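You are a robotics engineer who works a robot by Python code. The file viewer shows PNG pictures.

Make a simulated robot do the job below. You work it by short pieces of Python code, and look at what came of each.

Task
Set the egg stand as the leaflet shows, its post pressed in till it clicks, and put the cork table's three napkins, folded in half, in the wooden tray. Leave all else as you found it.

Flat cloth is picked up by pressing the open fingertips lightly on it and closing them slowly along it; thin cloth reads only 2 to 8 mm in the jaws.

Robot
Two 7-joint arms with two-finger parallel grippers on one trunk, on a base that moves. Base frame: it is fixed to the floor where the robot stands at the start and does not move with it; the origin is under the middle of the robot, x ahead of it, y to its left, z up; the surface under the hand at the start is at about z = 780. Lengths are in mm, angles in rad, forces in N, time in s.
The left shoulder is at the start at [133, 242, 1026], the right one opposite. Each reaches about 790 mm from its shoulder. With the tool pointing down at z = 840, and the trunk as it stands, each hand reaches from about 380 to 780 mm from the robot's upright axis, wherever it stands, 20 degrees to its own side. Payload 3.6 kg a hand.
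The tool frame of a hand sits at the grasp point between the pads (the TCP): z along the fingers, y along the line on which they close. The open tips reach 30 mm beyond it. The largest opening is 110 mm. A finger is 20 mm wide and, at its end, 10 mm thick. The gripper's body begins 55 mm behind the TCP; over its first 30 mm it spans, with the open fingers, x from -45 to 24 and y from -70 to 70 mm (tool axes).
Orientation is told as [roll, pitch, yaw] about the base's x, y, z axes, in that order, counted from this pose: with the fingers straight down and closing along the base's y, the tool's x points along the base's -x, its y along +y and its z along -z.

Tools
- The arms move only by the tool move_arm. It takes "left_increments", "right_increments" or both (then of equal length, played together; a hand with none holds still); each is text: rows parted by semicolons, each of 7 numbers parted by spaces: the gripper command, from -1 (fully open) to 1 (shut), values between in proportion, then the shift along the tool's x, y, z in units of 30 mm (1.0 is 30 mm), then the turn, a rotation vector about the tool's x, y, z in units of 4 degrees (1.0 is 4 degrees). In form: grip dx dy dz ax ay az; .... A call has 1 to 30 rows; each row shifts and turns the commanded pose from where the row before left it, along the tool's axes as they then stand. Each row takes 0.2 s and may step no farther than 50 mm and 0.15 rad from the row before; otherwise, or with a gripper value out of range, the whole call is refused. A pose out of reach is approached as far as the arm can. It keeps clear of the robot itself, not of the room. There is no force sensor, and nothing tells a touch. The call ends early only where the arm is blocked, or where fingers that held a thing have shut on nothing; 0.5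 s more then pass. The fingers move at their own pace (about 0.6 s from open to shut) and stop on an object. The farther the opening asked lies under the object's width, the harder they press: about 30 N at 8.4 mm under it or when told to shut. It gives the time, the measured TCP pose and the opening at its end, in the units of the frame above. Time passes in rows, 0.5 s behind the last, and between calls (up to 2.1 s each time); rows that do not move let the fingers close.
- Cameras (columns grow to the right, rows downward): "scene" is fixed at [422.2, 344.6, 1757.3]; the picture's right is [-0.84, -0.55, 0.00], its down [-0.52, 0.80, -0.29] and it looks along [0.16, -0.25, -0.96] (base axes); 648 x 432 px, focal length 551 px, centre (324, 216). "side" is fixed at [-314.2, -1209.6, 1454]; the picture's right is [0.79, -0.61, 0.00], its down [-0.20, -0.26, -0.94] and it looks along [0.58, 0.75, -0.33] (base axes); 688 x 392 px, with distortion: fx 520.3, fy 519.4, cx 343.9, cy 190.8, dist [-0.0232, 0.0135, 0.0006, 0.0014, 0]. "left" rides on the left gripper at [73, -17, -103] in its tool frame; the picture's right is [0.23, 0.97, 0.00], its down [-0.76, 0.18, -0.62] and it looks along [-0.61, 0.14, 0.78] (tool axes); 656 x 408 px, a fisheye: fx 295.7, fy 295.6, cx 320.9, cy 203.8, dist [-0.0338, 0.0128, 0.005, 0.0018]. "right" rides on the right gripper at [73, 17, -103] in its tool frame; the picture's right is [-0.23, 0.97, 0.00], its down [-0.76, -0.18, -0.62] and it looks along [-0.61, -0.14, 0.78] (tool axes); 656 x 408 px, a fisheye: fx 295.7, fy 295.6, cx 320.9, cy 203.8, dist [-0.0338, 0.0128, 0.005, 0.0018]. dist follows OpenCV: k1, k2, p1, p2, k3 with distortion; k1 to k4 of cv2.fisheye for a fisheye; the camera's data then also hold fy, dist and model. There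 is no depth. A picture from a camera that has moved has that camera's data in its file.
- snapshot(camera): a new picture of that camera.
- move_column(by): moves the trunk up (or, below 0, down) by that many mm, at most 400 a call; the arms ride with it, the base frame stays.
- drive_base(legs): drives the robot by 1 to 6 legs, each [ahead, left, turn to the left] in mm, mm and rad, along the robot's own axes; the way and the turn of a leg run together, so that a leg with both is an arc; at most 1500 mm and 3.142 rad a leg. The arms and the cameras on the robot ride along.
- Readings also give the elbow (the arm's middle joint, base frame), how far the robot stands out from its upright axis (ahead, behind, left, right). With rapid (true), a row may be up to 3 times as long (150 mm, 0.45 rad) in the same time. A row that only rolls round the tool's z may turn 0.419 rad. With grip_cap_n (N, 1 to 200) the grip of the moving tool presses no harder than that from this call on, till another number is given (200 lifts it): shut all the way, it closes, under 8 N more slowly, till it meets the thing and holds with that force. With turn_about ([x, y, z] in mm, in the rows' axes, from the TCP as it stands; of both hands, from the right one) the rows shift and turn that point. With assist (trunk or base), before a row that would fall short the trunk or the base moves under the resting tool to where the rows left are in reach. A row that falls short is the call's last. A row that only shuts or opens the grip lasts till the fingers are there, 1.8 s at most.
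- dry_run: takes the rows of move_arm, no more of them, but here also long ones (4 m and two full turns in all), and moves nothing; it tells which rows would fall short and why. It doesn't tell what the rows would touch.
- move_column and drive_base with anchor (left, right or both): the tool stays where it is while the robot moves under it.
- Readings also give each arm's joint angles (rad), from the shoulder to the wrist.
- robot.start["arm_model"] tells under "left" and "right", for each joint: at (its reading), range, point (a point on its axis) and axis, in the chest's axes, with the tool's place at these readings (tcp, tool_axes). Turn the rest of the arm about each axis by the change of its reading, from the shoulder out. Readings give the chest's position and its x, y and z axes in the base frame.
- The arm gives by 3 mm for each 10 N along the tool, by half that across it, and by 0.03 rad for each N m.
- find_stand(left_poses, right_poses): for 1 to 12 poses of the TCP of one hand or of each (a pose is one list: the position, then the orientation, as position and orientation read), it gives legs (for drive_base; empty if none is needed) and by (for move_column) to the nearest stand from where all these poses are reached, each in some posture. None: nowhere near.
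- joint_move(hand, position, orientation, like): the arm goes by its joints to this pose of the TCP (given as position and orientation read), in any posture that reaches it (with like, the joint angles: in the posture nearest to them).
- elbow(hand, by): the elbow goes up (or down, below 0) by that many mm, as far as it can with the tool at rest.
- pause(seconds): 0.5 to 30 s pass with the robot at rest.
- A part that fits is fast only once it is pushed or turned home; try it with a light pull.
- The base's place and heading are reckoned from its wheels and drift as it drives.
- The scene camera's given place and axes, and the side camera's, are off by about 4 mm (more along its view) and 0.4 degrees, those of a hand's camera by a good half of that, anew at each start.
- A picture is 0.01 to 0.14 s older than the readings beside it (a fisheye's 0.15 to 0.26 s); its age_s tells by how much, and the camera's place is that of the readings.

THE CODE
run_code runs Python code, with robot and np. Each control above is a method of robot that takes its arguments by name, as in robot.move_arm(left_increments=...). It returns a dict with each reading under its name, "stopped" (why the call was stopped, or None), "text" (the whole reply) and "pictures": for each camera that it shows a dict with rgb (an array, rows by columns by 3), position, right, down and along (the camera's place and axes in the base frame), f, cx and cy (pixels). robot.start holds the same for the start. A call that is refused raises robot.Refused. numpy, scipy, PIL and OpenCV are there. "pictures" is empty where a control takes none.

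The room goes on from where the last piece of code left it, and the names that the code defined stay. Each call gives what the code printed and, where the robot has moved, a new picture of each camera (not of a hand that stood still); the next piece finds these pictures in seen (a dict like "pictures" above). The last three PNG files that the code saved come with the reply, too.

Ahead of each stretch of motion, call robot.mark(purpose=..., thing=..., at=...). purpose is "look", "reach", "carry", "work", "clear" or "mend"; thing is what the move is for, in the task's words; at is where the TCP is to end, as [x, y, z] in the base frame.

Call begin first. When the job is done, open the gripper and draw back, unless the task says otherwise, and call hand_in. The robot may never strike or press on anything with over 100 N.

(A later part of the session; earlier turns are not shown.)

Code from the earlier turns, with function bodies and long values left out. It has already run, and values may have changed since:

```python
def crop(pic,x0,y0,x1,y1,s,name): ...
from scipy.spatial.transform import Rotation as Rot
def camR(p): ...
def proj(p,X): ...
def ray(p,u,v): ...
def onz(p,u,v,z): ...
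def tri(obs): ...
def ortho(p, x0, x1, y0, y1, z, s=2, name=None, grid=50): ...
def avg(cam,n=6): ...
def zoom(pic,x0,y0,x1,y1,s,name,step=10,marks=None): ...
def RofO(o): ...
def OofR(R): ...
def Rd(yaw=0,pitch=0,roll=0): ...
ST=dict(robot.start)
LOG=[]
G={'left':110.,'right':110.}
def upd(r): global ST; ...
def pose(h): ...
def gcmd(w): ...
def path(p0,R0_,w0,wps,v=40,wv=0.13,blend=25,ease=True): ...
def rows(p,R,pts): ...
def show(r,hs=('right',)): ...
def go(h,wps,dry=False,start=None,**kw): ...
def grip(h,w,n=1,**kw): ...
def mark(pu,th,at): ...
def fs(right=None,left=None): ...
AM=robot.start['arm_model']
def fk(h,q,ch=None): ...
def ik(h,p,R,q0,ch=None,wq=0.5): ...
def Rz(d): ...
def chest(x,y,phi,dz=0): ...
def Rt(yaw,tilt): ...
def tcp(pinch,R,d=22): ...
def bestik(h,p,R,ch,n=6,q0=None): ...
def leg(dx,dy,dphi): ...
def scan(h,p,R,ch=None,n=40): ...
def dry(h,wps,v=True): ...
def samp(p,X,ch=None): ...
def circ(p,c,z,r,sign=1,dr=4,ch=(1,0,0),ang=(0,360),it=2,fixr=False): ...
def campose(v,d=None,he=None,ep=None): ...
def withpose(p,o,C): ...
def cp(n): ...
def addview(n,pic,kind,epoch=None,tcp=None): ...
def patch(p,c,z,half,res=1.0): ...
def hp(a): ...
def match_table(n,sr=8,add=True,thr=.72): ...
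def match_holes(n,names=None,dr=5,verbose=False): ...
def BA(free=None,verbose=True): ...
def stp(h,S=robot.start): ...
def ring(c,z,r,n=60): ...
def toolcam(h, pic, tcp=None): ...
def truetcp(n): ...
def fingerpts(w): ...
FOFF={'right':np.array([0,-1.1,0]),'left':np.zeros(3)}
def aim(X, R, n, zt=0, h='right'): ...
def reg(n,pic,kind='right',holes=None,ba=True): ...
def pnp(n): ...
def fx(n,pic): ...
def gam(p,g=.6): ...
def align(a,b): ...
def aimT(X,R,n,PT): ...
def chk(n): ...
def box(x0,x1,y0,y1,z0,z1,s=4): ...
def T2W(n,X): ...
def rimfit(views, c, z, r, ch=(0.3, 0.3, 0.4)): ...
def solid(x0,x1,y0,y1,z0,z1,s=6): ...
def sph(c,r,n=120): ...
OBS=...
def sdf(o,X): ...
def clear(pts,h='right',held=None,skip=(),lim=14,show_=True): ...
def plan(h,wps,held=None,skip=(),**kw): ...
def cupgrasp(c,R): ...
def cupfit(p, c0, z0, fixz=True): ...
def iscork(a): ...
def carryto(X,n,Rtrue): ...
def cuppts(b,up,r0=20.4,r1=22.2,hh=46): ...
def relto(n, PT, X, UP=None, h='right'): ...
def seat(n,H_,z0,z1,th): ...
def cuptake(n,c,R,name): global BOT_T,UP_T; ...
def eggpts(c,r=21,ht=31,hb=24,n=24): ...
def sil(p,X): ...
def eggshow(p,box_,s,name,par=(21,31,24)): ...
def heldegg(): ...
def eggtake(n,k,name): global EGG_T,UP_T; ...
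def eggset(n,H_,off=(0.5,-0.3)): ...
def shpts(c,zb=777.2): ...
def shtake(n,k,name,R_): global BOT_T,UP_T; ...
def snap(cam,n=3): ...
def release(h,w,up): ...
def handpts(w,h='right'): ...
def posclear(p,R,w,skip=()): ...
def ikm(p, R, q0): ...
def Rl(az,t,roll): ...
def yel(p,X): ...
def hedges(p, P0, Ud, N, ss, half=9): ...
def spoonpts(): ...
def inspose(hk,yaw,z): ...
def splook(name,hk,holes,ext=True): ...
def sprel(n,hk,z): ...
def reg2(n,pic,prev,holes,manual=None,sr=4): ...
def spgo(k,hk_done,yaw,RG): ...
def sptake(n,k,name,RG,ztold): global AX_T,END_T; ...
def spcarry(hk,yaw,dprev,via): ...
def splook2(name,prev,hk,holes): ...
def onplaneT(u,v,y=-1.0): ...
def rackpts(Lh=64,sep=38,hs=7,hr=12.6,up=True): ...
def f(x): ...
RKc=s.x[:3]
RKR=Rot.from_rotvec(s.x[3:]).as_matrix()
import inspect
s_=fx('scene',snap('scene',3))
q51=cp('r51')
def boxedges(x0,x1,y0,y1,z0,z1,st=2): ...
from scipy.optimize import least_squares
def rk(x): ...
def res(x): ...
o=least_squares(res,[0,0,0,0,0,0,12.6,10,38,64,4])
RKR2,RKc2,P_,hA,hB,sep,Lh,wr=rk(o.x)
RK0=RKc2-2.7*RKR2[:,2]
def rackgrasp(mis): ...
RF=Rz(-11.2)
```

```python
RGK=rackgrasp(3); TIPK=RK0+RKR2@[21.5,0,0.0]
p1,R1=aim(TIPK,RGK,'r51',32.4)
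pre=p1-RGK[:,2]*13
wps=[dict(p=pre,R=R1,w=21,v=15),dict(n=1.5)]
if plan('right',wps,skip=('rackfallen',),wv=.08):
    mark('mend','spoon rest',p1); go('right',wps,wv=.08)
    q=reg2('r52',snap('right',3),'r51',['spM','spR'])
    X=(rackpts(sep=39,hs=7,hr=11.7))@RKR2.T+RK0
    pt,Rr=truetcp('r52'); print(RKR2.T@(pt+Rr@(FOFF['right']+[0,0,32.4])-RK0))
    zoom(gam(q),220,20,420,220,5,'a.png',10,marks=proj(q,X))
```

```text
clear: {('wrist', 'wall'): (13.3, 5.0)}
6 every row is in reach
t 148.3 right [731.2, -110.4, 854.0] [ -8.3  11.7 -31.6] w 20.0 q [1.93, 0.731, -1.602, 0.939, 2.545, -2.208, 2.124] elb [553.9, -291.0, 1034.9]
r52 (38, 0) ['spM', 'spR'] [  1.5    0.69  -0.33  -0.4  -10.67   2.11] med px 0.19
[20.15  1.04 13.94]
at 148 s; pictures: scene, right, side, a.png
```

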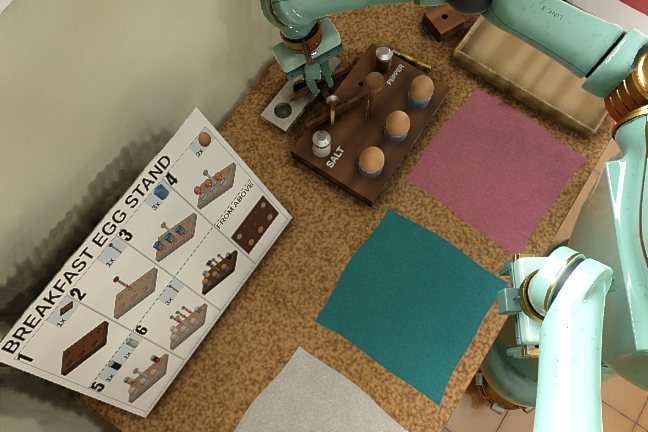

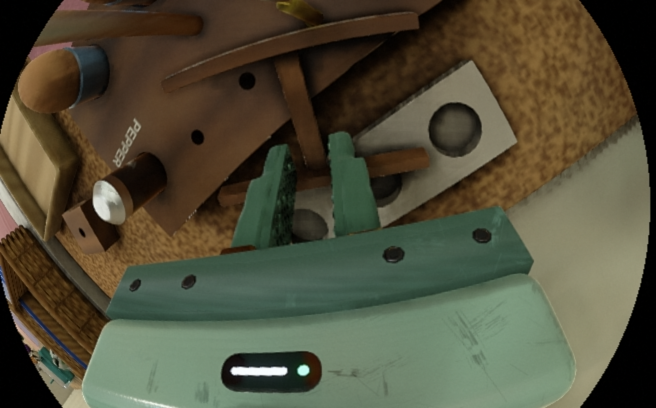

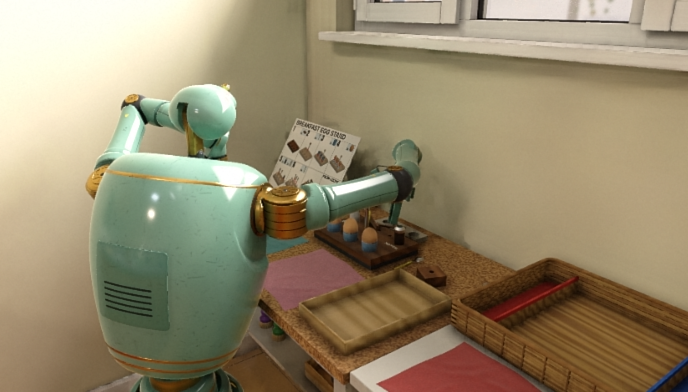

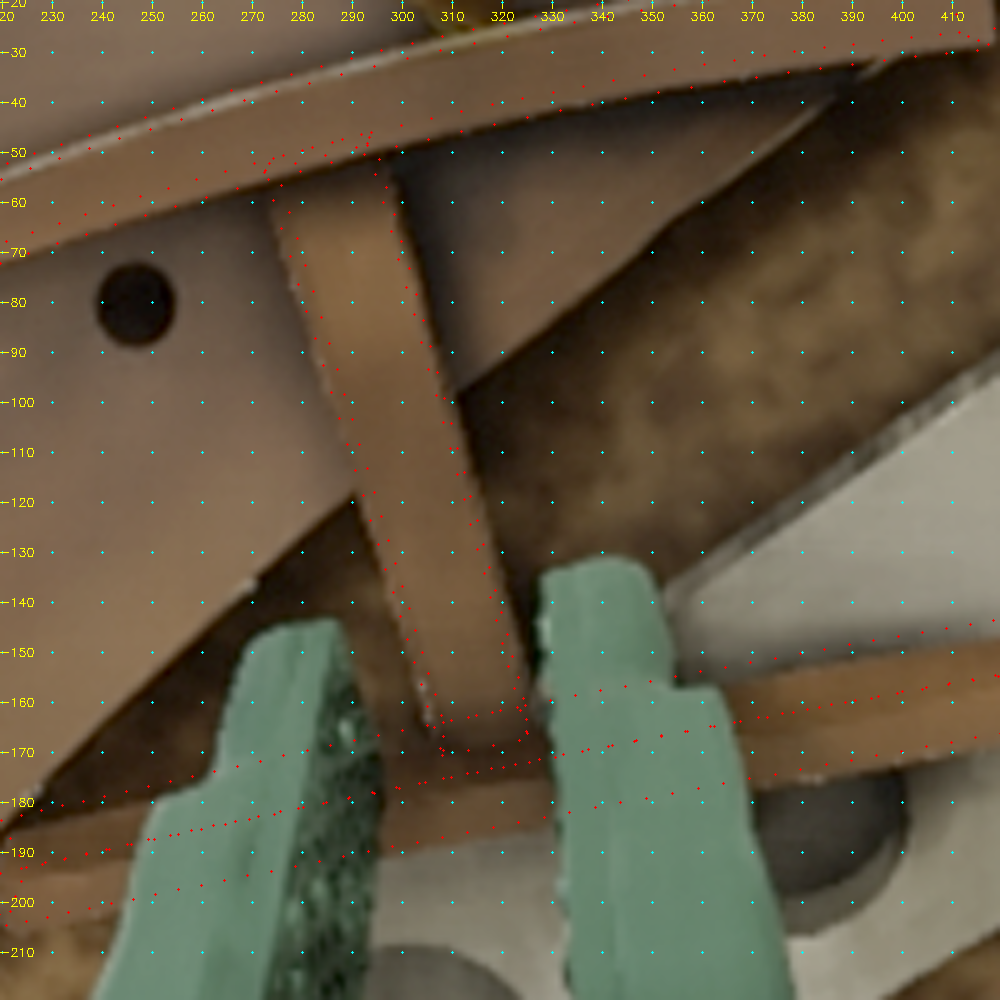

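```python
q52=q
zoom(gam(q),150,55,270,215,7,'a.png',10)
zoom(gam(q),350,0,450,185,7,'b.png',10)
```

```text
at 148 s; pictures: a.png, b.png
```

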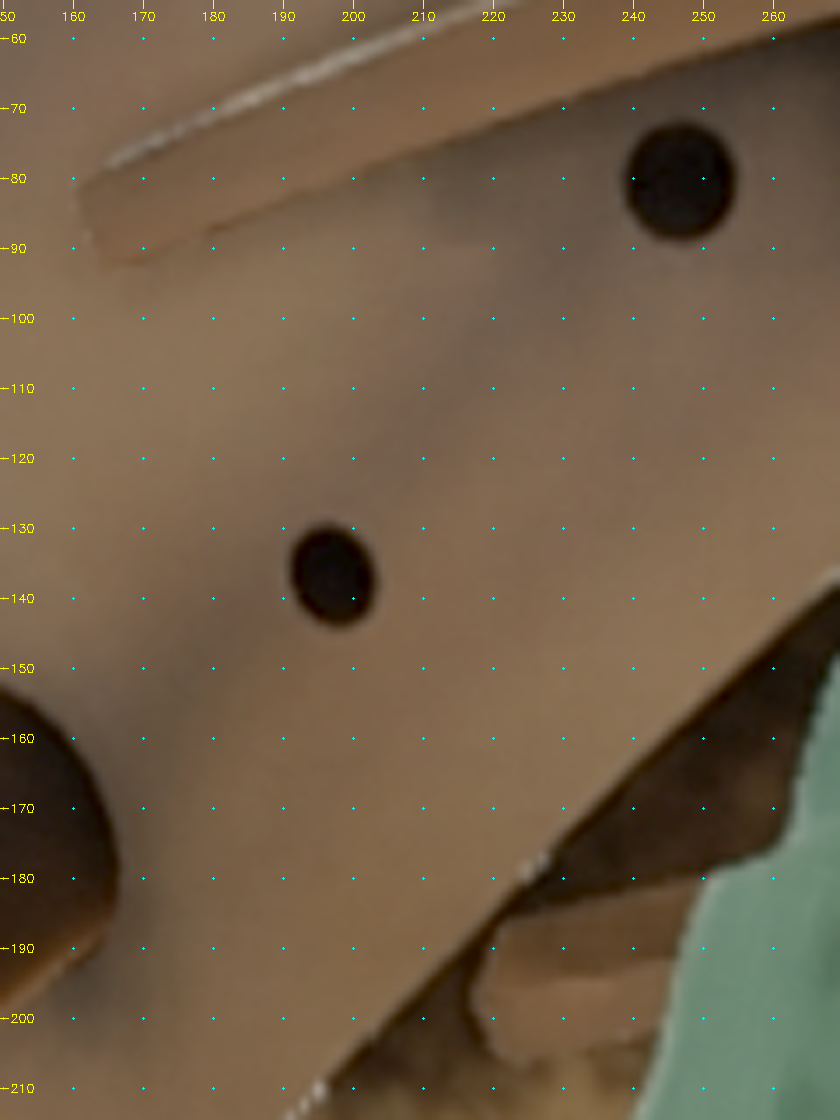

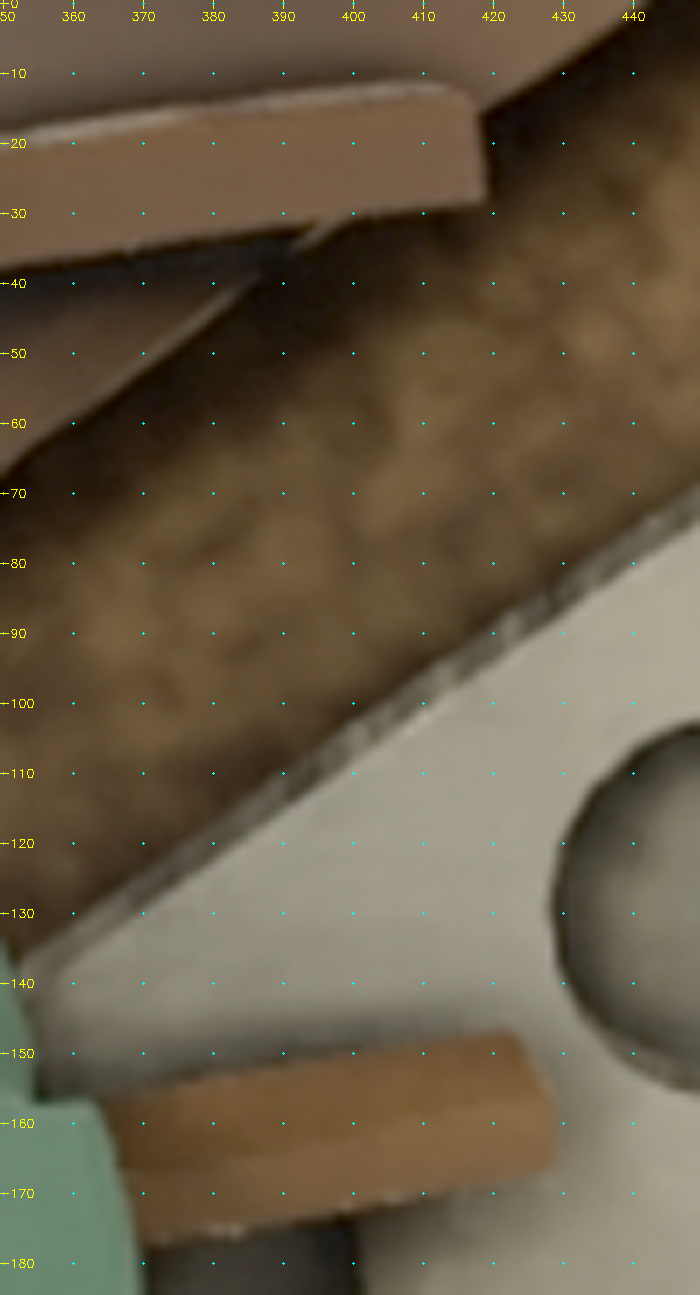

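```python
def res2(x):
    R,c,P,hA,hB,sep,Lh,wr=rk(x); r=list(res(x))
    for a,uv in [((sep-wr,-Lh,0),(220.8,186)),((sep-wr,-Lh,hB),(216.5,197)),((sep+wr,-Lh,hB),(221.5,207)),((sep-wr,Lh,0),(423,146.3)),((sep-wr,Lh,hB),(428.7,156.5)),((sep+wr,Lh,hB),(429,166.5)),
         ((-sep-wr,-Lh,hA),(160,81)),((-sep+wr,-Lh,hA),(164.5,93.5)),((-sep-wr,Lh,hA),(418,12.5)),((-sep+wr,Lh,hA),(419.3,28))]: r+=list(proj(q52,P(*a))-uv)
    return np.array(r)
o=least_squares(res2,o.x); print(o.x,np.round(o.fun,1))
RKR2,RKc2,P_,hA,hB,sep,Lh,wr=rk(o.x); print(RKc2,RKR2)
print(P_(sep-wr,-Lh,0),P_(sep+wr,Lh,0),P_(-sep+wr,50,0))
for uv in [(273,58),(299.5,55),(305,163),(325,158)]:
    d_=ray(q52,*uv); o_=np.array(q52['position'])
    for hz in (3,5,7):
        t=(hz-RKR2[:,2]@(o_-RKc2))/(RKR2[:,2]@d_); print(uv,hz,RKR2.T@(o_+t*d_-RKc2))
pt,Rr=truetcp('r52'); print(RKR2.T@(pt+Rr@(FOFF['right']+[0,0,32.4])-RKc2))
print(onz(q52,352,137,792),onz(q52,352,137,795),onz(q52,352,137,798))
```

```text
[ 1.74 -0.49  1.66  0.01  0.03 -0.    9.17 10.12 39.59 64.42  3.63] [ 0.2 -1.2 -0.4  0.6  2.   0.5  0.9 -0.4  1.3  1.4 -0.8  1.1 -1.   0.1 -0.1 -0.2 -0.3 -1.3  0.4  0.4 -0.5  0.7 -0.5 -0.4 -0.5 -0.2 -1.3 -0.3 -0.9
  1.3 -0.2  0.1  0.3 -0.7 -0.6  0.6 -0.  -0.3 -0.2 -1.8  0.1 -0.  -0.4 -1.1 -0.7 -0.8 -0.8  0.2  0.1 -0.4 -0.6  1.2 -0.   0.3]
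[ 702.57 -100.87  815.63] [[ 0.82  0.49  0.29]
 [-0.51  0.86 -0.01]
 [-0.26 -0.14  0.96]]
[ 700.38 -174.61  815.53] [769.7  -67.66 795.43] [697.68 -39.51 817.77]
(273, 58) 3 [-33.21  -5.66   3.  ]
(273, 58) 5 [-33.6   -5.28   5.  ]
(273, 58) 7 [-33.98  -4.91   7.  ]
(299.5, 55) 3 [-31.3    6.99   3.  ]
(299.5, 55) 5 [-31.71   7.18   5.  ]
(299.5, 55) 7 [-32.12   7.38   7.  ]
(305, 163) 3 [30.54 -6.03  3.  ]
(305, 163) 5 [29.25 -5.65  5.  ]
(305, 163) 7 [27.96 -5.27  7.  ]
(325, 158) 3 [29.91  5.9   3.  ]
(325, 158) 5 [28.63  6.11  5.  ]
(325, 158) 7 [27.35  6.32  7.  ]
[19.4   1.01 12.6 ]
[734.06 -95.43 792.  ] [733.57 -94.71 795.  ] [733.08 -93.98 798.  ]
at 148 s; pictures: none, as the robot has not moved
```

```python
RK0=RKc2-1.0*RKR2[:,2]
RGK=rackgrasp(3); TIPK=RK0+RKR2@[21.3,0.3,0.0]
p1,R1=aim(TIPK,RGK,'r52',32.4); print(p1,pose('right')[0])
mark('mend','spoon rest',p1)
go('right',[dict(p=p1,R=R1,v=9)]); grip('right',0)
q=reg2('r53',snap('right',3),'r52',['spM','spR'])
X=(rackpts(sep=39.5,hs=6,hr=10))@RKR2.T+RKc2
pt,Rr=truetcp('r53'); print(RKR2.T@(pt+Rr@(FOFF['right']+[0,0,32.4])-RKc2))
zoom(gam(q),130,0,460,230,4,'a.png',10,marks=proj(q,X))
```

```text
[ 728.85 -111.92  840.47] [ 731.2 -110.4  854. ]
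t 149.2 right [728.7, -112.2, 840.5] [ -8.6  12.2 -31.6] w 20.0 q [1.902, 0.74, -1.597, 0.949, 2.527, -2.182, 2.107] elb [554.0, -293.2, 1027.9]
t 149.8 right [728.3, -111.6, 840.2] [ -8.7  12.3 -31.6] w 10.8 q [1.901, 0.74, -1.597, 0.951, 2.527, -2.18, 2.108] elb [554.0, -293.2, 1027.9]
r53 (27, 0) ['spM', 'spR'] [ 1.77  0.08 -1.43  0.41 -3.28 -1.14] med px 0.17
[21.4  -0.03 -2.38]
at 150 s; pictures: scene, right, side, a.png
```

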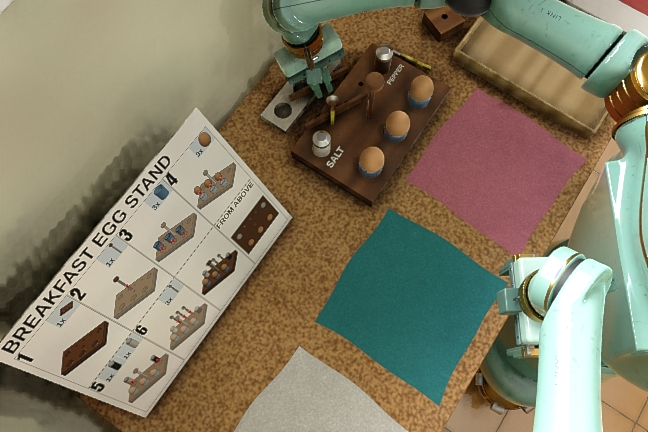

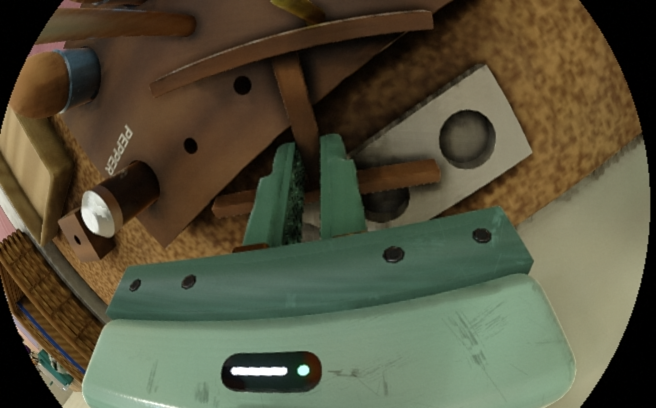

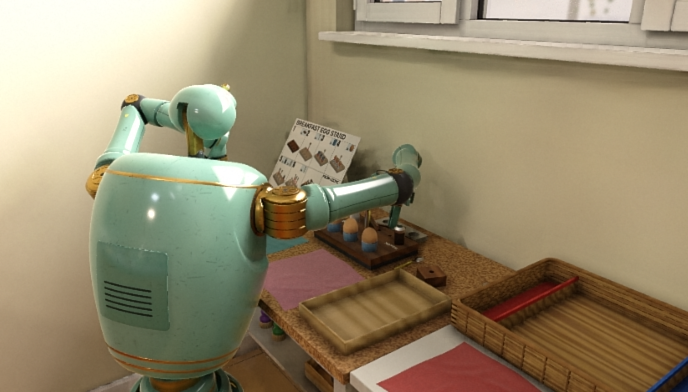

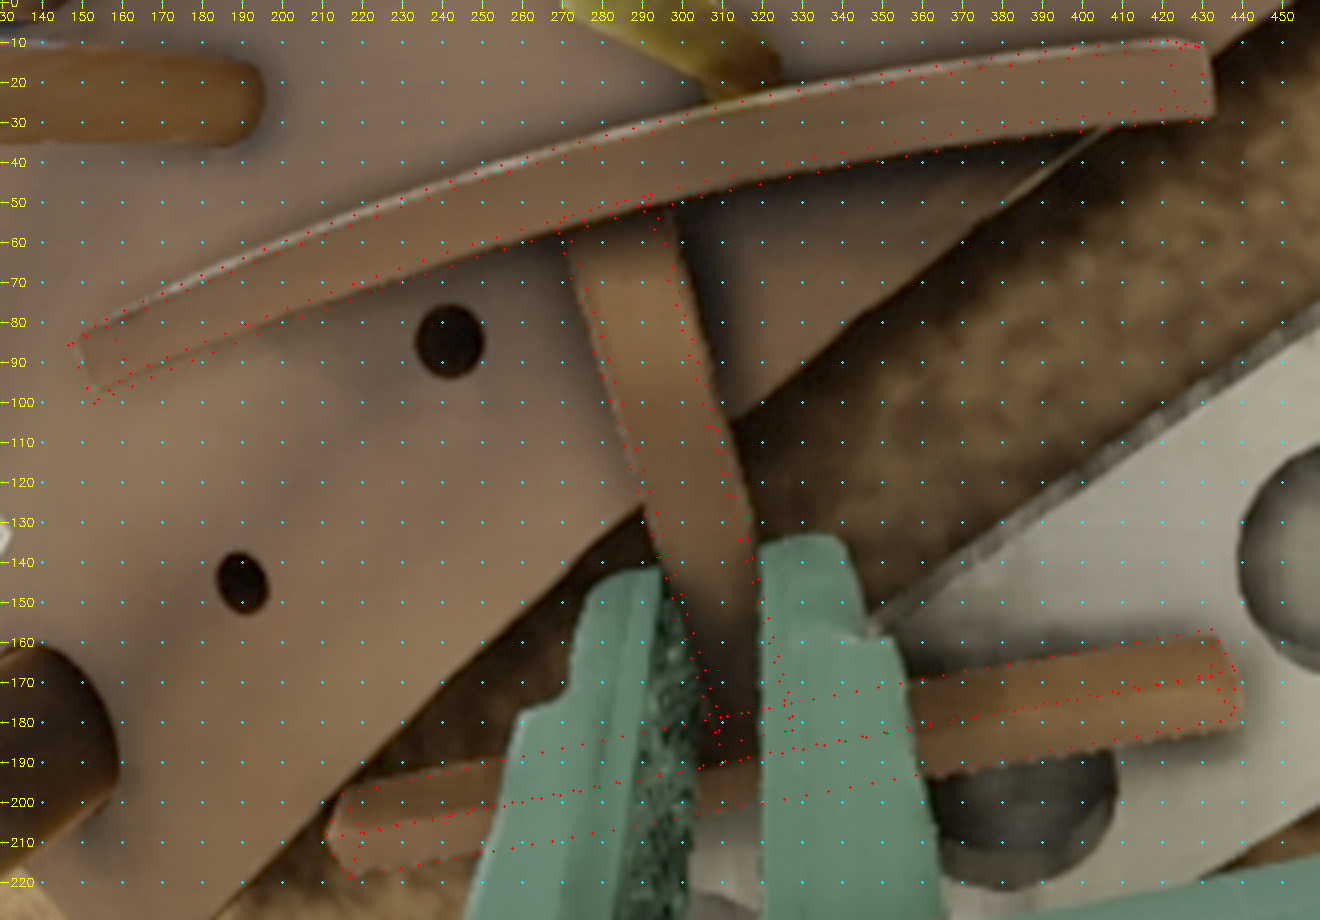

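```python
pt,Rr=truetcp('r53')
RK_T=Rr.T@(RKc2-pt); RKR_T=Rr.T@RKR2
HELD=rackpts(sep=39.5,hs=6,hr=10)@RKR_T.T+RK_T
RKHOME=np.array([750,-376,777.2])
Rf=RF@RKR_T.T
pf,Rft=aimT(RKHOME+[0,0,12],Rf,'r53',RK_T); print(pf,np.degrees(OofR(Rft)))
OBS.pop('rackfallen',None)
p0,R0=pose('right')
Rm=Rot.from_matrix([R0,Rft]).mean().as_matrix()
wps=[dict(p=p0+[5,-2,14],v=12),dict(p=p0+[16,-14,42],v=22),dict(p=[754,-190,885],R=Rm),dict(p=[pf[0],-320,868],R=Rft),dict(p=pf+[0,0,20],v=28),dict(p=pf,v=14),dict(n=1.5)]
print(plan('right',wps,held=(11,HELD),v=35,wv=.08))
```

```text
[ 770.09 -379.28  820.91] [ -0.31  -2.53 -11.18]
clear: {('finger', 'stand'): (8.3, 0.0), ('body', 'wall'): (-10.8, 3.0), ('wrist', 'wall'): (-41.9, 3.0), ('held', 'stand'): (8.1, 0.0), ('held', 'table'): (10.6, 0.0), ('held', 'eggtray'): (-4.2, 0.0), ('held', 'spoonspL'): (-10.5, 0.0), ('held', 'pepperin'): (1.8, 13.0), ('finger', 'table'): (10.2, 22.0)}
24 right hand would fall short: row 20, 21 (row 20: the arm is stretched; short by 6.0 mm and 0.0 rad; the last pose is in reach with the trunk moved by -50.0 mm; with assist the robot looks for a place from which the rows are in reach)
False
at 150 s; pictures: scene, side
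```

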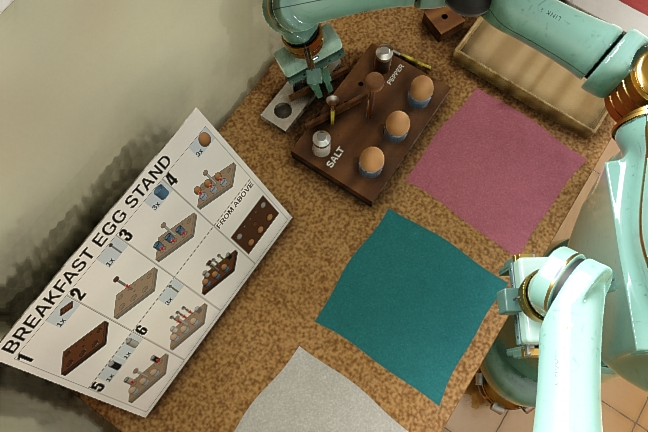

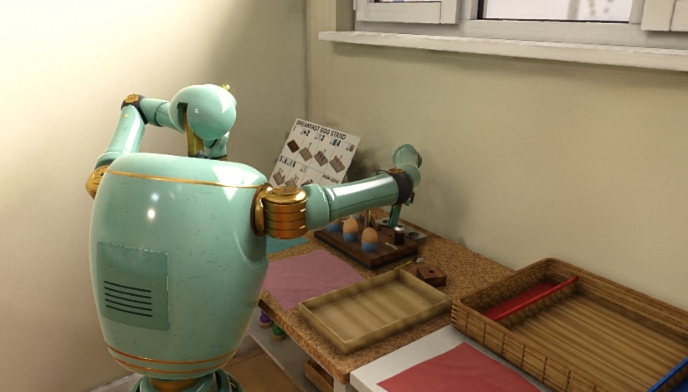

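```python
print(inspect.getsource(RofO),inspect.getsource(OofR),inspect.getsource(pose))
R0=np.diag([-1.,1,-1])
print(pose('right'),np.degrees(OofR(pose('right')[1])))
import builtins
used=set()
for k,f in list(globals().items()):
    if inspect.isfunction(f):
        def names(c):
            s=set(c.co_names)
            for x in c.co_consts:
                if hasattr(x,'co_names'): s|=names(x)
            return s
        used|={n for n in names(f.__code__) if n in globals() and not inspect.isfunction(globals()[n]) and not inspect.ismodule(globals()[n])}
print(sorted(used))
p0,Ra=pose('right')
wps=[dict(p=p0+[5,-2,14],v=12),dict(p=p0+[14,-14,42],v=22),dict(p=[754,-190,885],R=Rm),dict(p=[pf[0],-320,868],R=Rft),dict(p=pf+[0,0,20],v=28),dict(p=pf,v=14),dict(n=1.5)]
print(plan('right',wps,held=(11,HELD),v=35,wv=.08))
```

```text
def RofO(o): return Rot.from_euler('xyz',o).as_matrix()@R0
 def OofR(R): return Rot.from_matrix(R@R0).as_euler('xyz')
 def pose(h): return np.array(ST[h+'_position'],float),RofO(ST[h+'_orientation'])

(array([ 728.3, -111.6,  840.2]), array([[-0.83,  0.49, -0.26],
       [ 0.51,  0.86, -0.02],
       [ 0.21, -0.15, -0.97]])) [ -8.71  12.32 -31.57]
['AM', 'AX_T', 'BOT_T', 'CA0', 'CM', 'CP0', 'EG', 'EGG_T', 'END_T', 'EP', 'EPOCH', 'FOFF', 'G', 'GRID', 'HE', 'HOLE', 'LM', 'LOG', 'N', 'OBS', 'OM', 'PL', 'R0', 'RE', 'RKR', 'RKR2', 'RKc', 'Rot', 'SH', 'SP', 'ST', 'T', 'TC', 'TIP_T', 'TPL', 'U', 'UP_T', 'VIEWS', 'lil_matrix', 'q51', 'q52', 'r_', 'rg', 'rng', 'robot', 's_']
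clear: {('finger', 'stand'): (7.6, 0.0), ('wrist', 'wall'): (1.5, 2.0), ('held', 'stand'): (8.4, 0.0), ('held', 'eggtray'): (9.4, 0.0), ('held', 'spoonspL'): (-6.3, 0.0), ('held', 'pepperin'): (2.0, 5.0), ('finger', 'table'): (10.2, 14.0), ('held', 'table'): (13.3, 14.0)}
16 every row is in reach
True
at 150 s; pictures: scene, side
```

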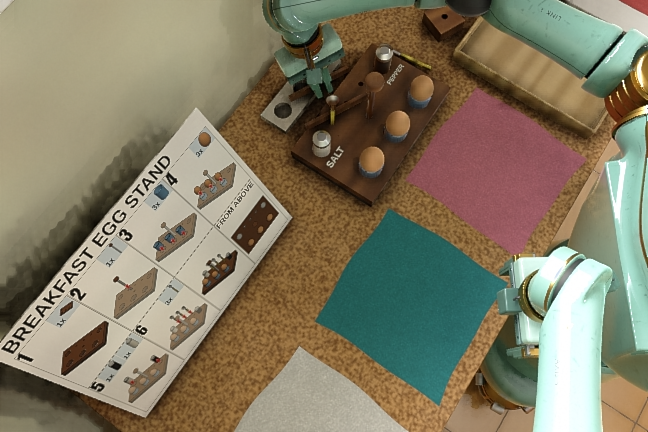

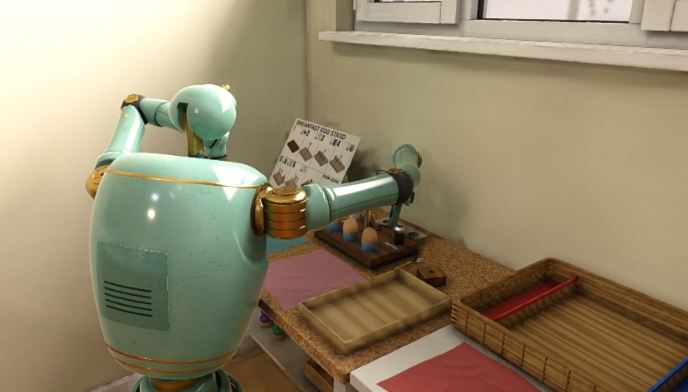

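```python
def slerp(Ra,Rb,s): return Ra@Rot.from_rotvec(s*Rot.from_matrix(Ra.T@Rb).as_rotvec()).as_matrix()
wps=[dict(p=p0+[5,-2,14],v=12),dict(p=p0+[18,-14,44],R=slerp(Ra,Rft,.35),v=22),dict(p=[764,-185,896],R=slerp(Ra,Rft,.85)),dict(p=[pf[0],-310,880],R=Rft),dict(p=pf+[0,0,20],v=28),dict(p=pf,v=14),dict(n=1.5)]
p,R=pose('right'); c=clear(path(p,R,G['right'],wps,v=35,wv=.08),'right',(11,HELD))
ok=plan('right',wps,held=(11,HELD),v=35,wv=.08)
if ok and min(v[0] for k,v in c.items() if k[1]!='spoonspL')>6:
    mark('mend','spoon rest',pf); go('right',wps,v=35,wv=.08)
    q=reg2('r54',snap('right',3),'r53',[]); pt,Rr=truetcp('r54')
    print(pt+Rr@RK_T, Rr@RKR_T)
    zoom(gam(q),130,0,460,230,4,'a.png',10,marks=proj(q,HELD@Rr.T+pt))
```

```text
clear: {('finger', 'stand'): (7.6, 0.0), ('wrist', 'wall'): (9.1, 1.0), ('held', 'stand'): (8.3, 0.0), ('held', 'eggtray'): (9.3, 0.0), ('held', 'spoonspL'): (-6.3, 0.0), ('held', 'pepperin'): (7.8, 5.0), ('finger', 'table'): (10.2, 15.0), ('held', 'table'): (13.3, 15.0)}
clear: {('finger', 'stand'): (7.6, 0.0), ('wrist', 'wall'): (9.1, 1.0), ('held', 'stand'): (8.3, 0.0), ('held', 'eggtray'): (9.3, 0.0), ('held', 'spoonspL'): (-6.3, 0.0), ('held', 'pepperin'): (7.8, 5.0), ('finger', 'table'): (10.2, 15.0), ('held', 'table'): (13.3, 15.0)}
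17 every row is in reach
t 153.6 right [769.9, -379.6, 820.7] [ -0.4  -2.4 -11.4] w 10.8 q [1.712, 1.34, -1.386, 1.18, 2.089, -1.859, 1.208] elb [487.1, -467.1, 1014.0]
r54 (51, 0) [] [ 2.31  1.26 -2.03  6.01  0.99  0.13] med px 0.14
[ 750.16 -374.95  788.55] [[ 0.98  0.2   0.01]
 [-0.2   0.98 -0.  ]
 [-0.01  0.    1.  ]]
at 154 s; pictures: scene, right, side, a.png
```

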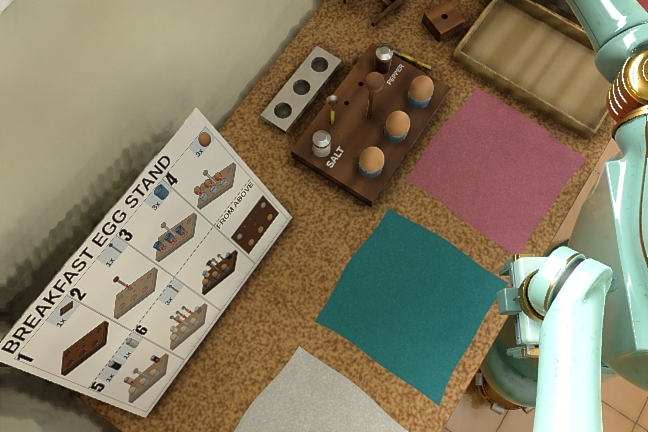

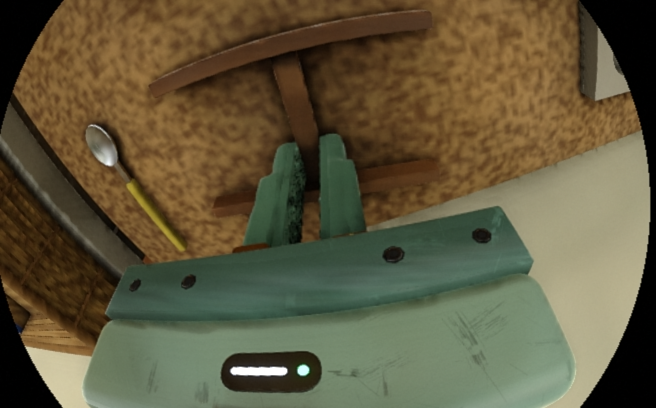

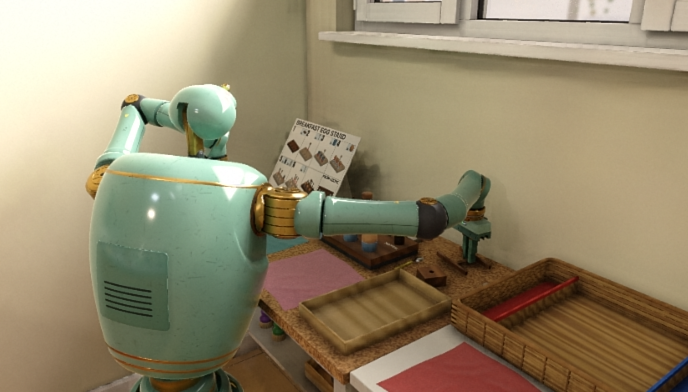

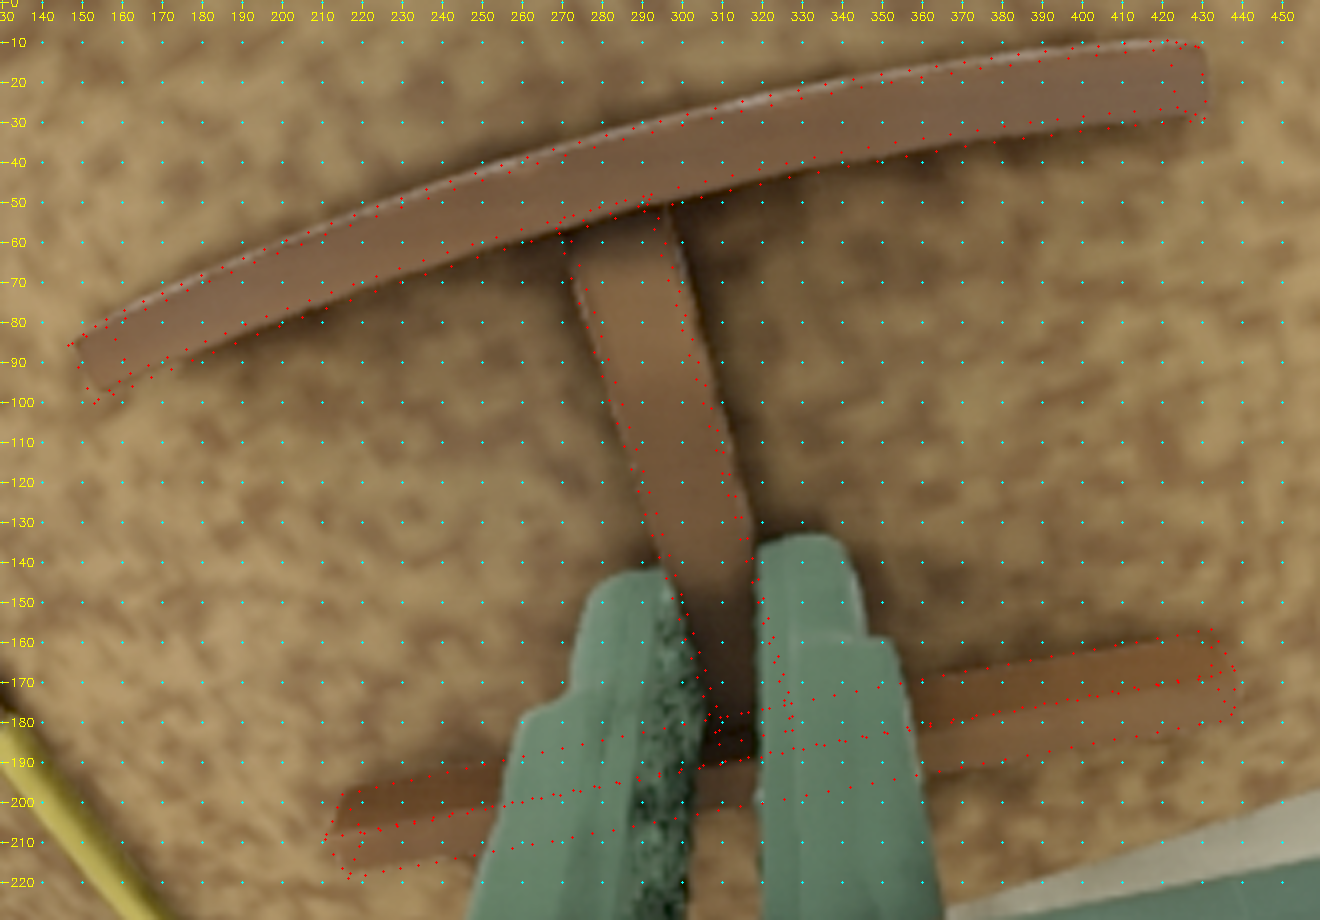

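```python
print([ (np.round(j['range'],2).tolist()) for j in AM['right']['joints']] if 'joints' in AM['right'] else AM['right'])
for h,pt_,st in LOG[-22:]:
    print(np.round(pt_[0],0),np.round(np.degrees(OofR(pt_[1])),0),np.round(st.get('right_joints',st.get('right_joint_angles',[0])),2))
print(ST.keys())
```

```text
{'at': [2.71259, 1.1205, -2.15827, 2.03191, 2.54975, -1.91288, 1.4296], 'range': [[-1.15192, 2.96706], [-0.40143, 2.56563], [-2.56563, 2.56563], [0.03491, 2.51327], [-2.86234, 2.86234], [-2.86234, 2.86234], [-3.00197, 3.00197]], 'point': [[19.3, -173.6, 0.1], [19.3, -241.6, 0.1], [36.2, -325.9, 37.2], [99.4, -511.9, 136.8], [174.6, -463.9, 174.0], [301.9, -322.0, 218.7], [319.9, -321.8, 166.7]], 'axis': [[0.0, -1.0, 0.0001], [0.9096, -0.0001, -0.4154], [0.1807, -0.9003, 0.3959], [-0.5498, 0.2413, 0.7997], [0.6499, 0.7249, 0.2281], [0.9737, -0.1225, -0.1923], [0.3274, 0.002, -0.9449]], 'slides': [False, False, False, False, False, False, False], 'tcp': [364.1, -321.6, 39.2], 'tool_axes': [[-0.9449, 0.002, -0.3273], [0.0012, 1.0, 0.0025], [0.3274, 0.002, -0.9449]]}
[654.  -5. 851.] [ -0. -12.   8.] [0]
[ 627. -308.  891.] [  0. -10.   0.] [0]
[ 625. -308.  841.] [ -0. -10.  -0.] [0]
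[ 649. -216.  882.] [ -0. -10.  -0.] [0]
[ 650. -215.  855.] [  0. -10.  -0.] [0]
[ 747. -329.  838.] [ -0.  45. 169.] [0]
[ 750. -328.  813.] [  0.  46. 169.] [0]
[678. -75. 901.] [  0. -45. 122.] [0]
[678. -74. 888.] [ -1. -44. 123.] [0]
[678. -75. 867.] [ -1. -44. 123.] [0]
[679. -78. 906.] [ -2. -45. 124.] [0]
[678. -75. 881.] [ -1. -44. 123.] [0]
[678. -74. 866.] [ -1. -44. 123.] [0]
[ 741. -372.  837.] [  0.  46. 169.] [0]
[ 741. -373.  814.] [  0.  45. 169.] [0]
[ 676. -126.  893.] [ -2. -45. 117.] [0]
[ 722. -494.  818.] [  0.  19. 175.] [0]
[ 723. -498.  809.] [  1.  19. 176.] [0]
[ 724. -116.  884.] [  0.   0. -31.] [0]
[ 731. -110.  854.] [ -9.  11. -32.] [0]
[ 729. -112.  840.] [ -9.  12. -32.] [0]
[ 770. -379.  821.] [ -0.  -3. -11.] [0]
dict_keys(['stopped', 'text', 'time_s', 'left_position', 'left_orientation', 'left_width', 'left_joint angles', 'left_elbow', 'right_position', 'right_orientation', 'right_width', 'right_joint angles', 'right_elbow', 'trunk travel left (down, up)', 'robot x, y, heading', 'stands out', 'chest position', 'chest axes', 'pictures', 'arm_model', 'right hand out of reach, approached as far as the arm can', "right joints allow a turn about the tool's z of"])
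at 154 s; pictures: none, as the robot has not moved
```

```python
qn=np.array(ST['right_joint angles'])
p0,Ra=pose('right')
for tl in (45,40,35):
  for lean in (0,12):
    h3=np.array([-1,-.044,0]); h3/=np.linalg.norm(h3)
    R=Rot.from_rotvec(-h3*np.radians(lean)).as_matrix()@Rt(2.5,-tl)
    pc=np.array([637,-282.3,778.0])-R@[-10,0,32.4]
    q_,e,m=ikm(pc,R,qn); J=fk('right',q_)[2]
    print(tl,lean,pc,'err %.1f margin %.2f'%(e,m),q_,'elbow',J[3],'wrist',J[5],posclear(pc,R,20,skip=('table','spoon3')))
    dry('right',[(p0+[0,0,40],Ra),((p0+pc)/2+[0,0,60],slerp(Ra,R,.5)),(pc+[0,0,40],R),(pc,R)])
print(OBS)
```

```text
45 0 [ 652.82 -281.61  807.98] err 35.3 margin 0.00 [ 1.82  1.17 -1.73  1.24  2.86 -2.38  1.51] elbow [ 516.48 -421.79 1011.8 ] wrist [ 758.27 -275.51  949.26] (2.2, 'body/pepperin')
right hand would fall short: row 3, 4 (row 3: joint 5 at its end (1 is at the shoulder); short by 67.0 mm and 0.349 rad; another posture of the arm reaches the last pose; with assist the robot looks for a place from which the rows are in reach)
45 12 [ 653.1  -287.84  807.33] err 38.4 margin 0.00 [ 1.58  1.23 -1.4   1.23  2.86 -2.39  1.39] elbow [ 503.84 -440.02  991.36] wrist [ 757.51 -308.04  946.6 ] (2.2, 'wrist/wall')
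right hand would fall short: row 3, 4 (row 3: joint 5 at its end (1 is at the shoulder); short by 69.0 mm and 0.401 rad; another posture of the arm reaches the last pose; with assist the robot looks for a place from which the rows are in reach)
40 0 [ 650.15 -281.73  809.25] err 19.4 margin 0.00 [ 1.87  1.18 -1.77  1.26  2.86 -2.37  1.51] elbow [ 514.89 -425.15 1017.4 ] wrist [ 755.86 -276.28  957.86] (-1.2, 'body/pepperin')
right hand would fall short: row 3, 4 (row 3: joint 5 at its end (1 is at the shoulder); short by 55.0 mm and 0.262 rad; another posture of the arm reaches the last pose; with assist the robot looks for a place from which the rows are in reach)
40 12 [ 650.44 -288.22  808.56] err 22.8 margin 0.00 [ 1.6   1.25 -1.4   1.25  2.86 -2.37  1.4 ] elbow [ 501.06 -445.03  995.01] wrist [ 754.84 -311.82  954.74] (9.5, 'finger/stand')
right hand would fall short: row 3, 4 (row 3: joint 5 at its end (1 is at the shoulder); short by 56.0 mm and 0.297 rad; another posture of the arm reaches the last pose; with assist the robot looks for a place from which the rows are in reach)
35 0 [ 647.38 -281.85  810.28] err 3.4 margin 0.00 [ 1.91  1.19 -1.8   1.28  2.86 -2.35  1.51] elbow [ 513.17 -428.45 1022.92] wrist [ 753.29 -277.09  966.31] (-2.7, 'body/pepperin')
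right hand would fall short: row 3, 4 (row 3: joint 5 at its end (1 is at the shoulder); short by 36.0 mm and 0.157 rad; another posture of the arm reaches the last pose; with assist the robot looks for a place from which the rows are in reach)
35 12 [ 647.68 -288.55  809.57] err 7.0 margin 0.00 [ 1.62  1.27 -1.41  1.28  2.86 -2.36  1.4 ] elbow [ 498.13 -449.97  998.56] wrist [ 751.99 -315.66  962.7 ] (9.8, 'finger/stand')
right hand would fall short: row 3, 4 (row 3: joint 5 at its end (1 is at the shoulder); short by 39.0 mm and 0.175 rad; another posture of the arm reaches the last pose; with assist the robot looks for a place from which the rows are in reach)
{'postshaft': ('c', 617.8, -111, 6, 813, 930), 'knob': ('c', 617.8, -111, 15.5, 927, 944), 'stand': ('b', 517, 699, -251, 32, 770, 813.4), 'table': ('b', 213, 855, -535, 600, 740, 777.2), 'block': ('c', 607.9, -389.3, 42, 777, 807), 'eggtray': ('b', 736, 806, -201, -11, 777, 792), 'tray': ('b', 233, 553, -505, -310, 777, 818), 'wall': ('b', 842, 1000, -2000, 2000, 0, 2000), 'basket': ('b', 455, 830, -1100, -580, 770, 872), 'leaflet': ('b', 630, 860, 115, 560, 777, 1060), 'cupinL': ('c', 561.4, -24.6, 22.3, 793, 882), 'cupinM': ('c', 559.6, -109.7, 22.3, 793, 882), 'cupinR': ('c', 558, -195, 22.3, 793, 882), 'saltin': ('c', 657.1, -6.4, 16.2, 793, 866), 'pepperin': ('c', 652.9, -217.1, 16.2, 793, 866), 'spoonspL': ('c', 669, -62, 13, 813, 914), 'spoon3': ('b', 572, 692, -297, -272, 777, 788), 'spoon2': ('b', 685, 808, -513, -485, 777, 788)}
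at 154 s; pictures: scene, side
```

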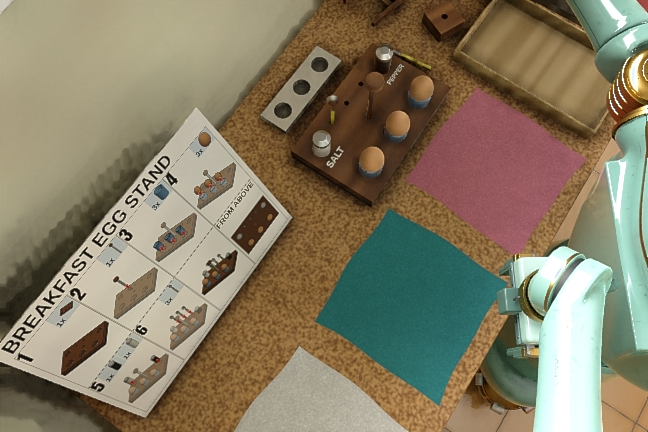

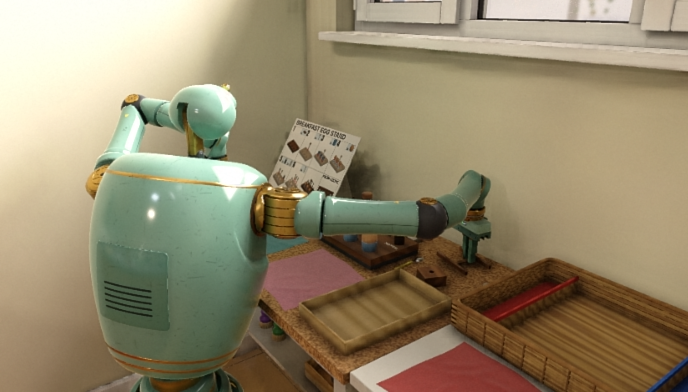

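```python
p0,Ra=pose('right')
pd=p0+[0,-1,-8.4]
mark('mend','spoon rest',pd); go('right',[dict(p=pd,v=6)]); release('right',24,0)
q=reg2('r55',snap('right',3),'r54',[]); pt,Rr=truetcp('r55'); print(pt+Rr@RK_T)
XH=rackpts(sep=39.5,hs=6,hr=10)@RF.T+RKHOME+[0,0,1]
zoom(gam(q),130,0,460,230,4,'a.png',10,marks=proj(q,XH))
OBS['rack']=('b',697,804,-448,-304,777,790)
S3=np.array([643,-282,780.8]); h3=np.array([-68,-3,0.]); h3/=np.linalg.norm(h3)
RV=Rt(2.5,0); ph,Rh=aim(S3+39*h3+[0,0,20],RV,'r55',32.4)
p0,Ra=pose('right')
wps=[dict(p=p0+[-2,0,28],v=20),dict(p=[680,-330,858],R=Rh),dict(p=ph+[4,-6,16]),dict(p=ph,v=16),dict(n=1.5)]
print(plan('right',wps,skip=('rack',)))
```

```text
t 154.6 right [770.3, -380.6, 812.5] [ -0.4  -2.7 -11.4] w 10.8 q [1.693, 1.342, -1.388, 1.18, 2.075, -1.822, 1.189] elb [485.9, -468.0, 1012.1]
t 155.1 right [769.9, -381.0, 812.1] [ -0.4  -2.6 -11.4] w 23.9 q [1.691, 1.342, -1.388, 1.182, 2.073, -1.82, 1.189] elb [485.9, -468.0, 1012.1]
r55 (45, 0) [] [ 2.73  1.25 -2.19  6.11  1.62 -0.93] med px 0.16
[ 750.68 -376.36  779.72]
clear: {('finger', 'table'): (9.6, 0.0), ('finger', 'stand'): (10.6, 9.0), ('body', 'cupinR'): (12.7, 9.0)}
10 every row is in reach
True
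at 155 s; pictures: scene, right, side, a.png
```

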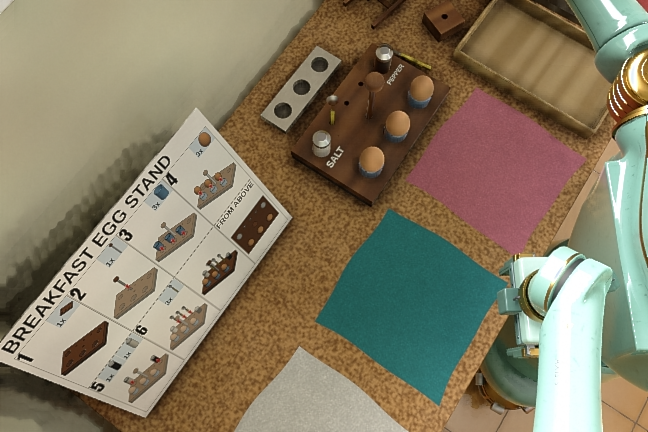

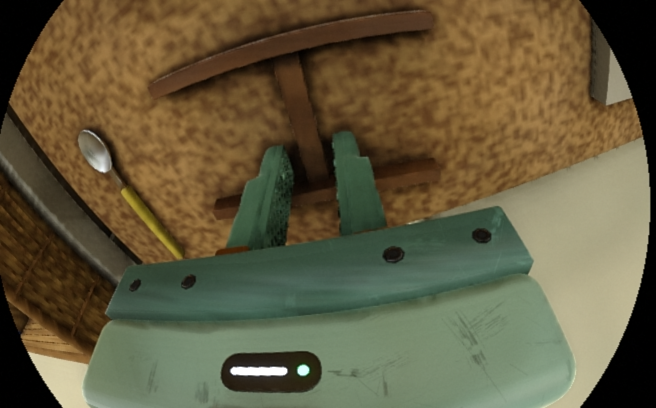

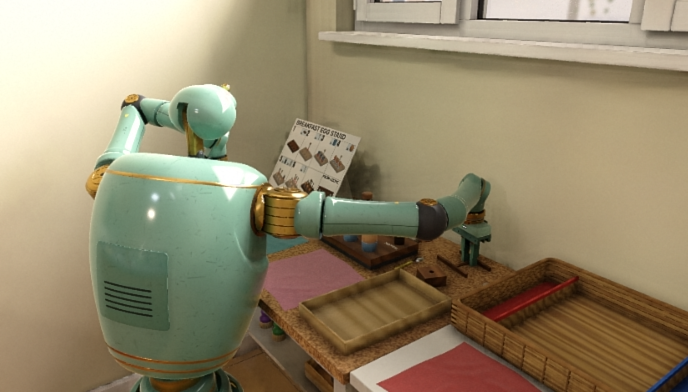

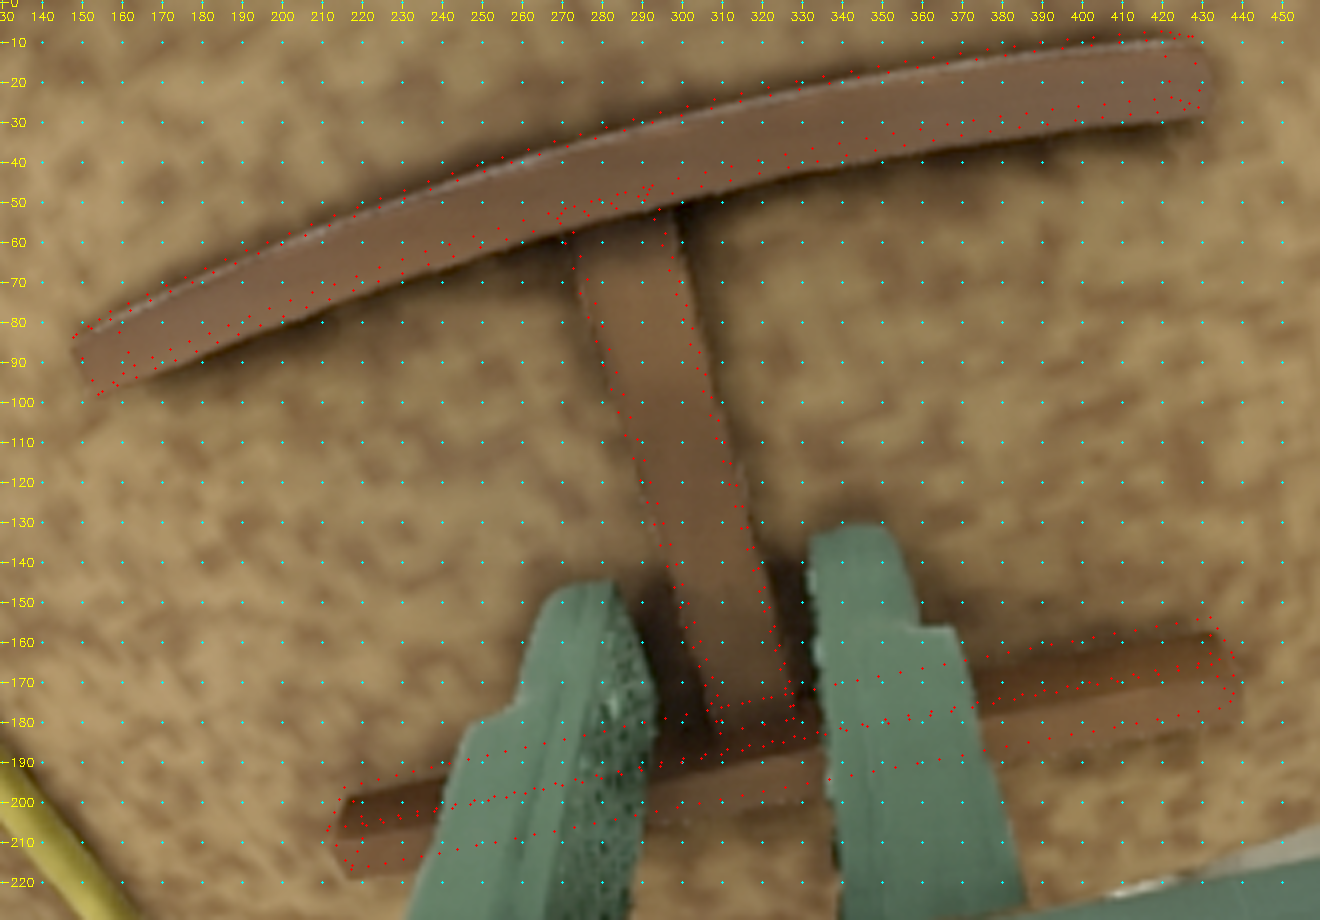

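```python
q55=q
mark('mend','spoon',ph-[0,0,23]); go('right',wps)
q=reg2('r56',snap('right',3),'r55',[]); q56=q
ortho(gam(q),555,715,-330,-240,780.8,6,'a.png',10)
ortho(gam(q55),675,825,-540,-470,780.8,6,'b.png',10)
```

```text
t 157.2 right [603.2, -283.9, 836.3] [-0.4 -0.3  2.6] w 23.9 q [1.677, 1.58, -1.356, 2.054, 2.18, -1.911, 1.627] elb [435.2, -519.1, 1028.0]
r56 (31, 0) [] [1.11 0.14 0.01 4.57 3.89 0.56] med px 0.12
at 157 s; pictures: scene, right, side, a.png, b.png
```

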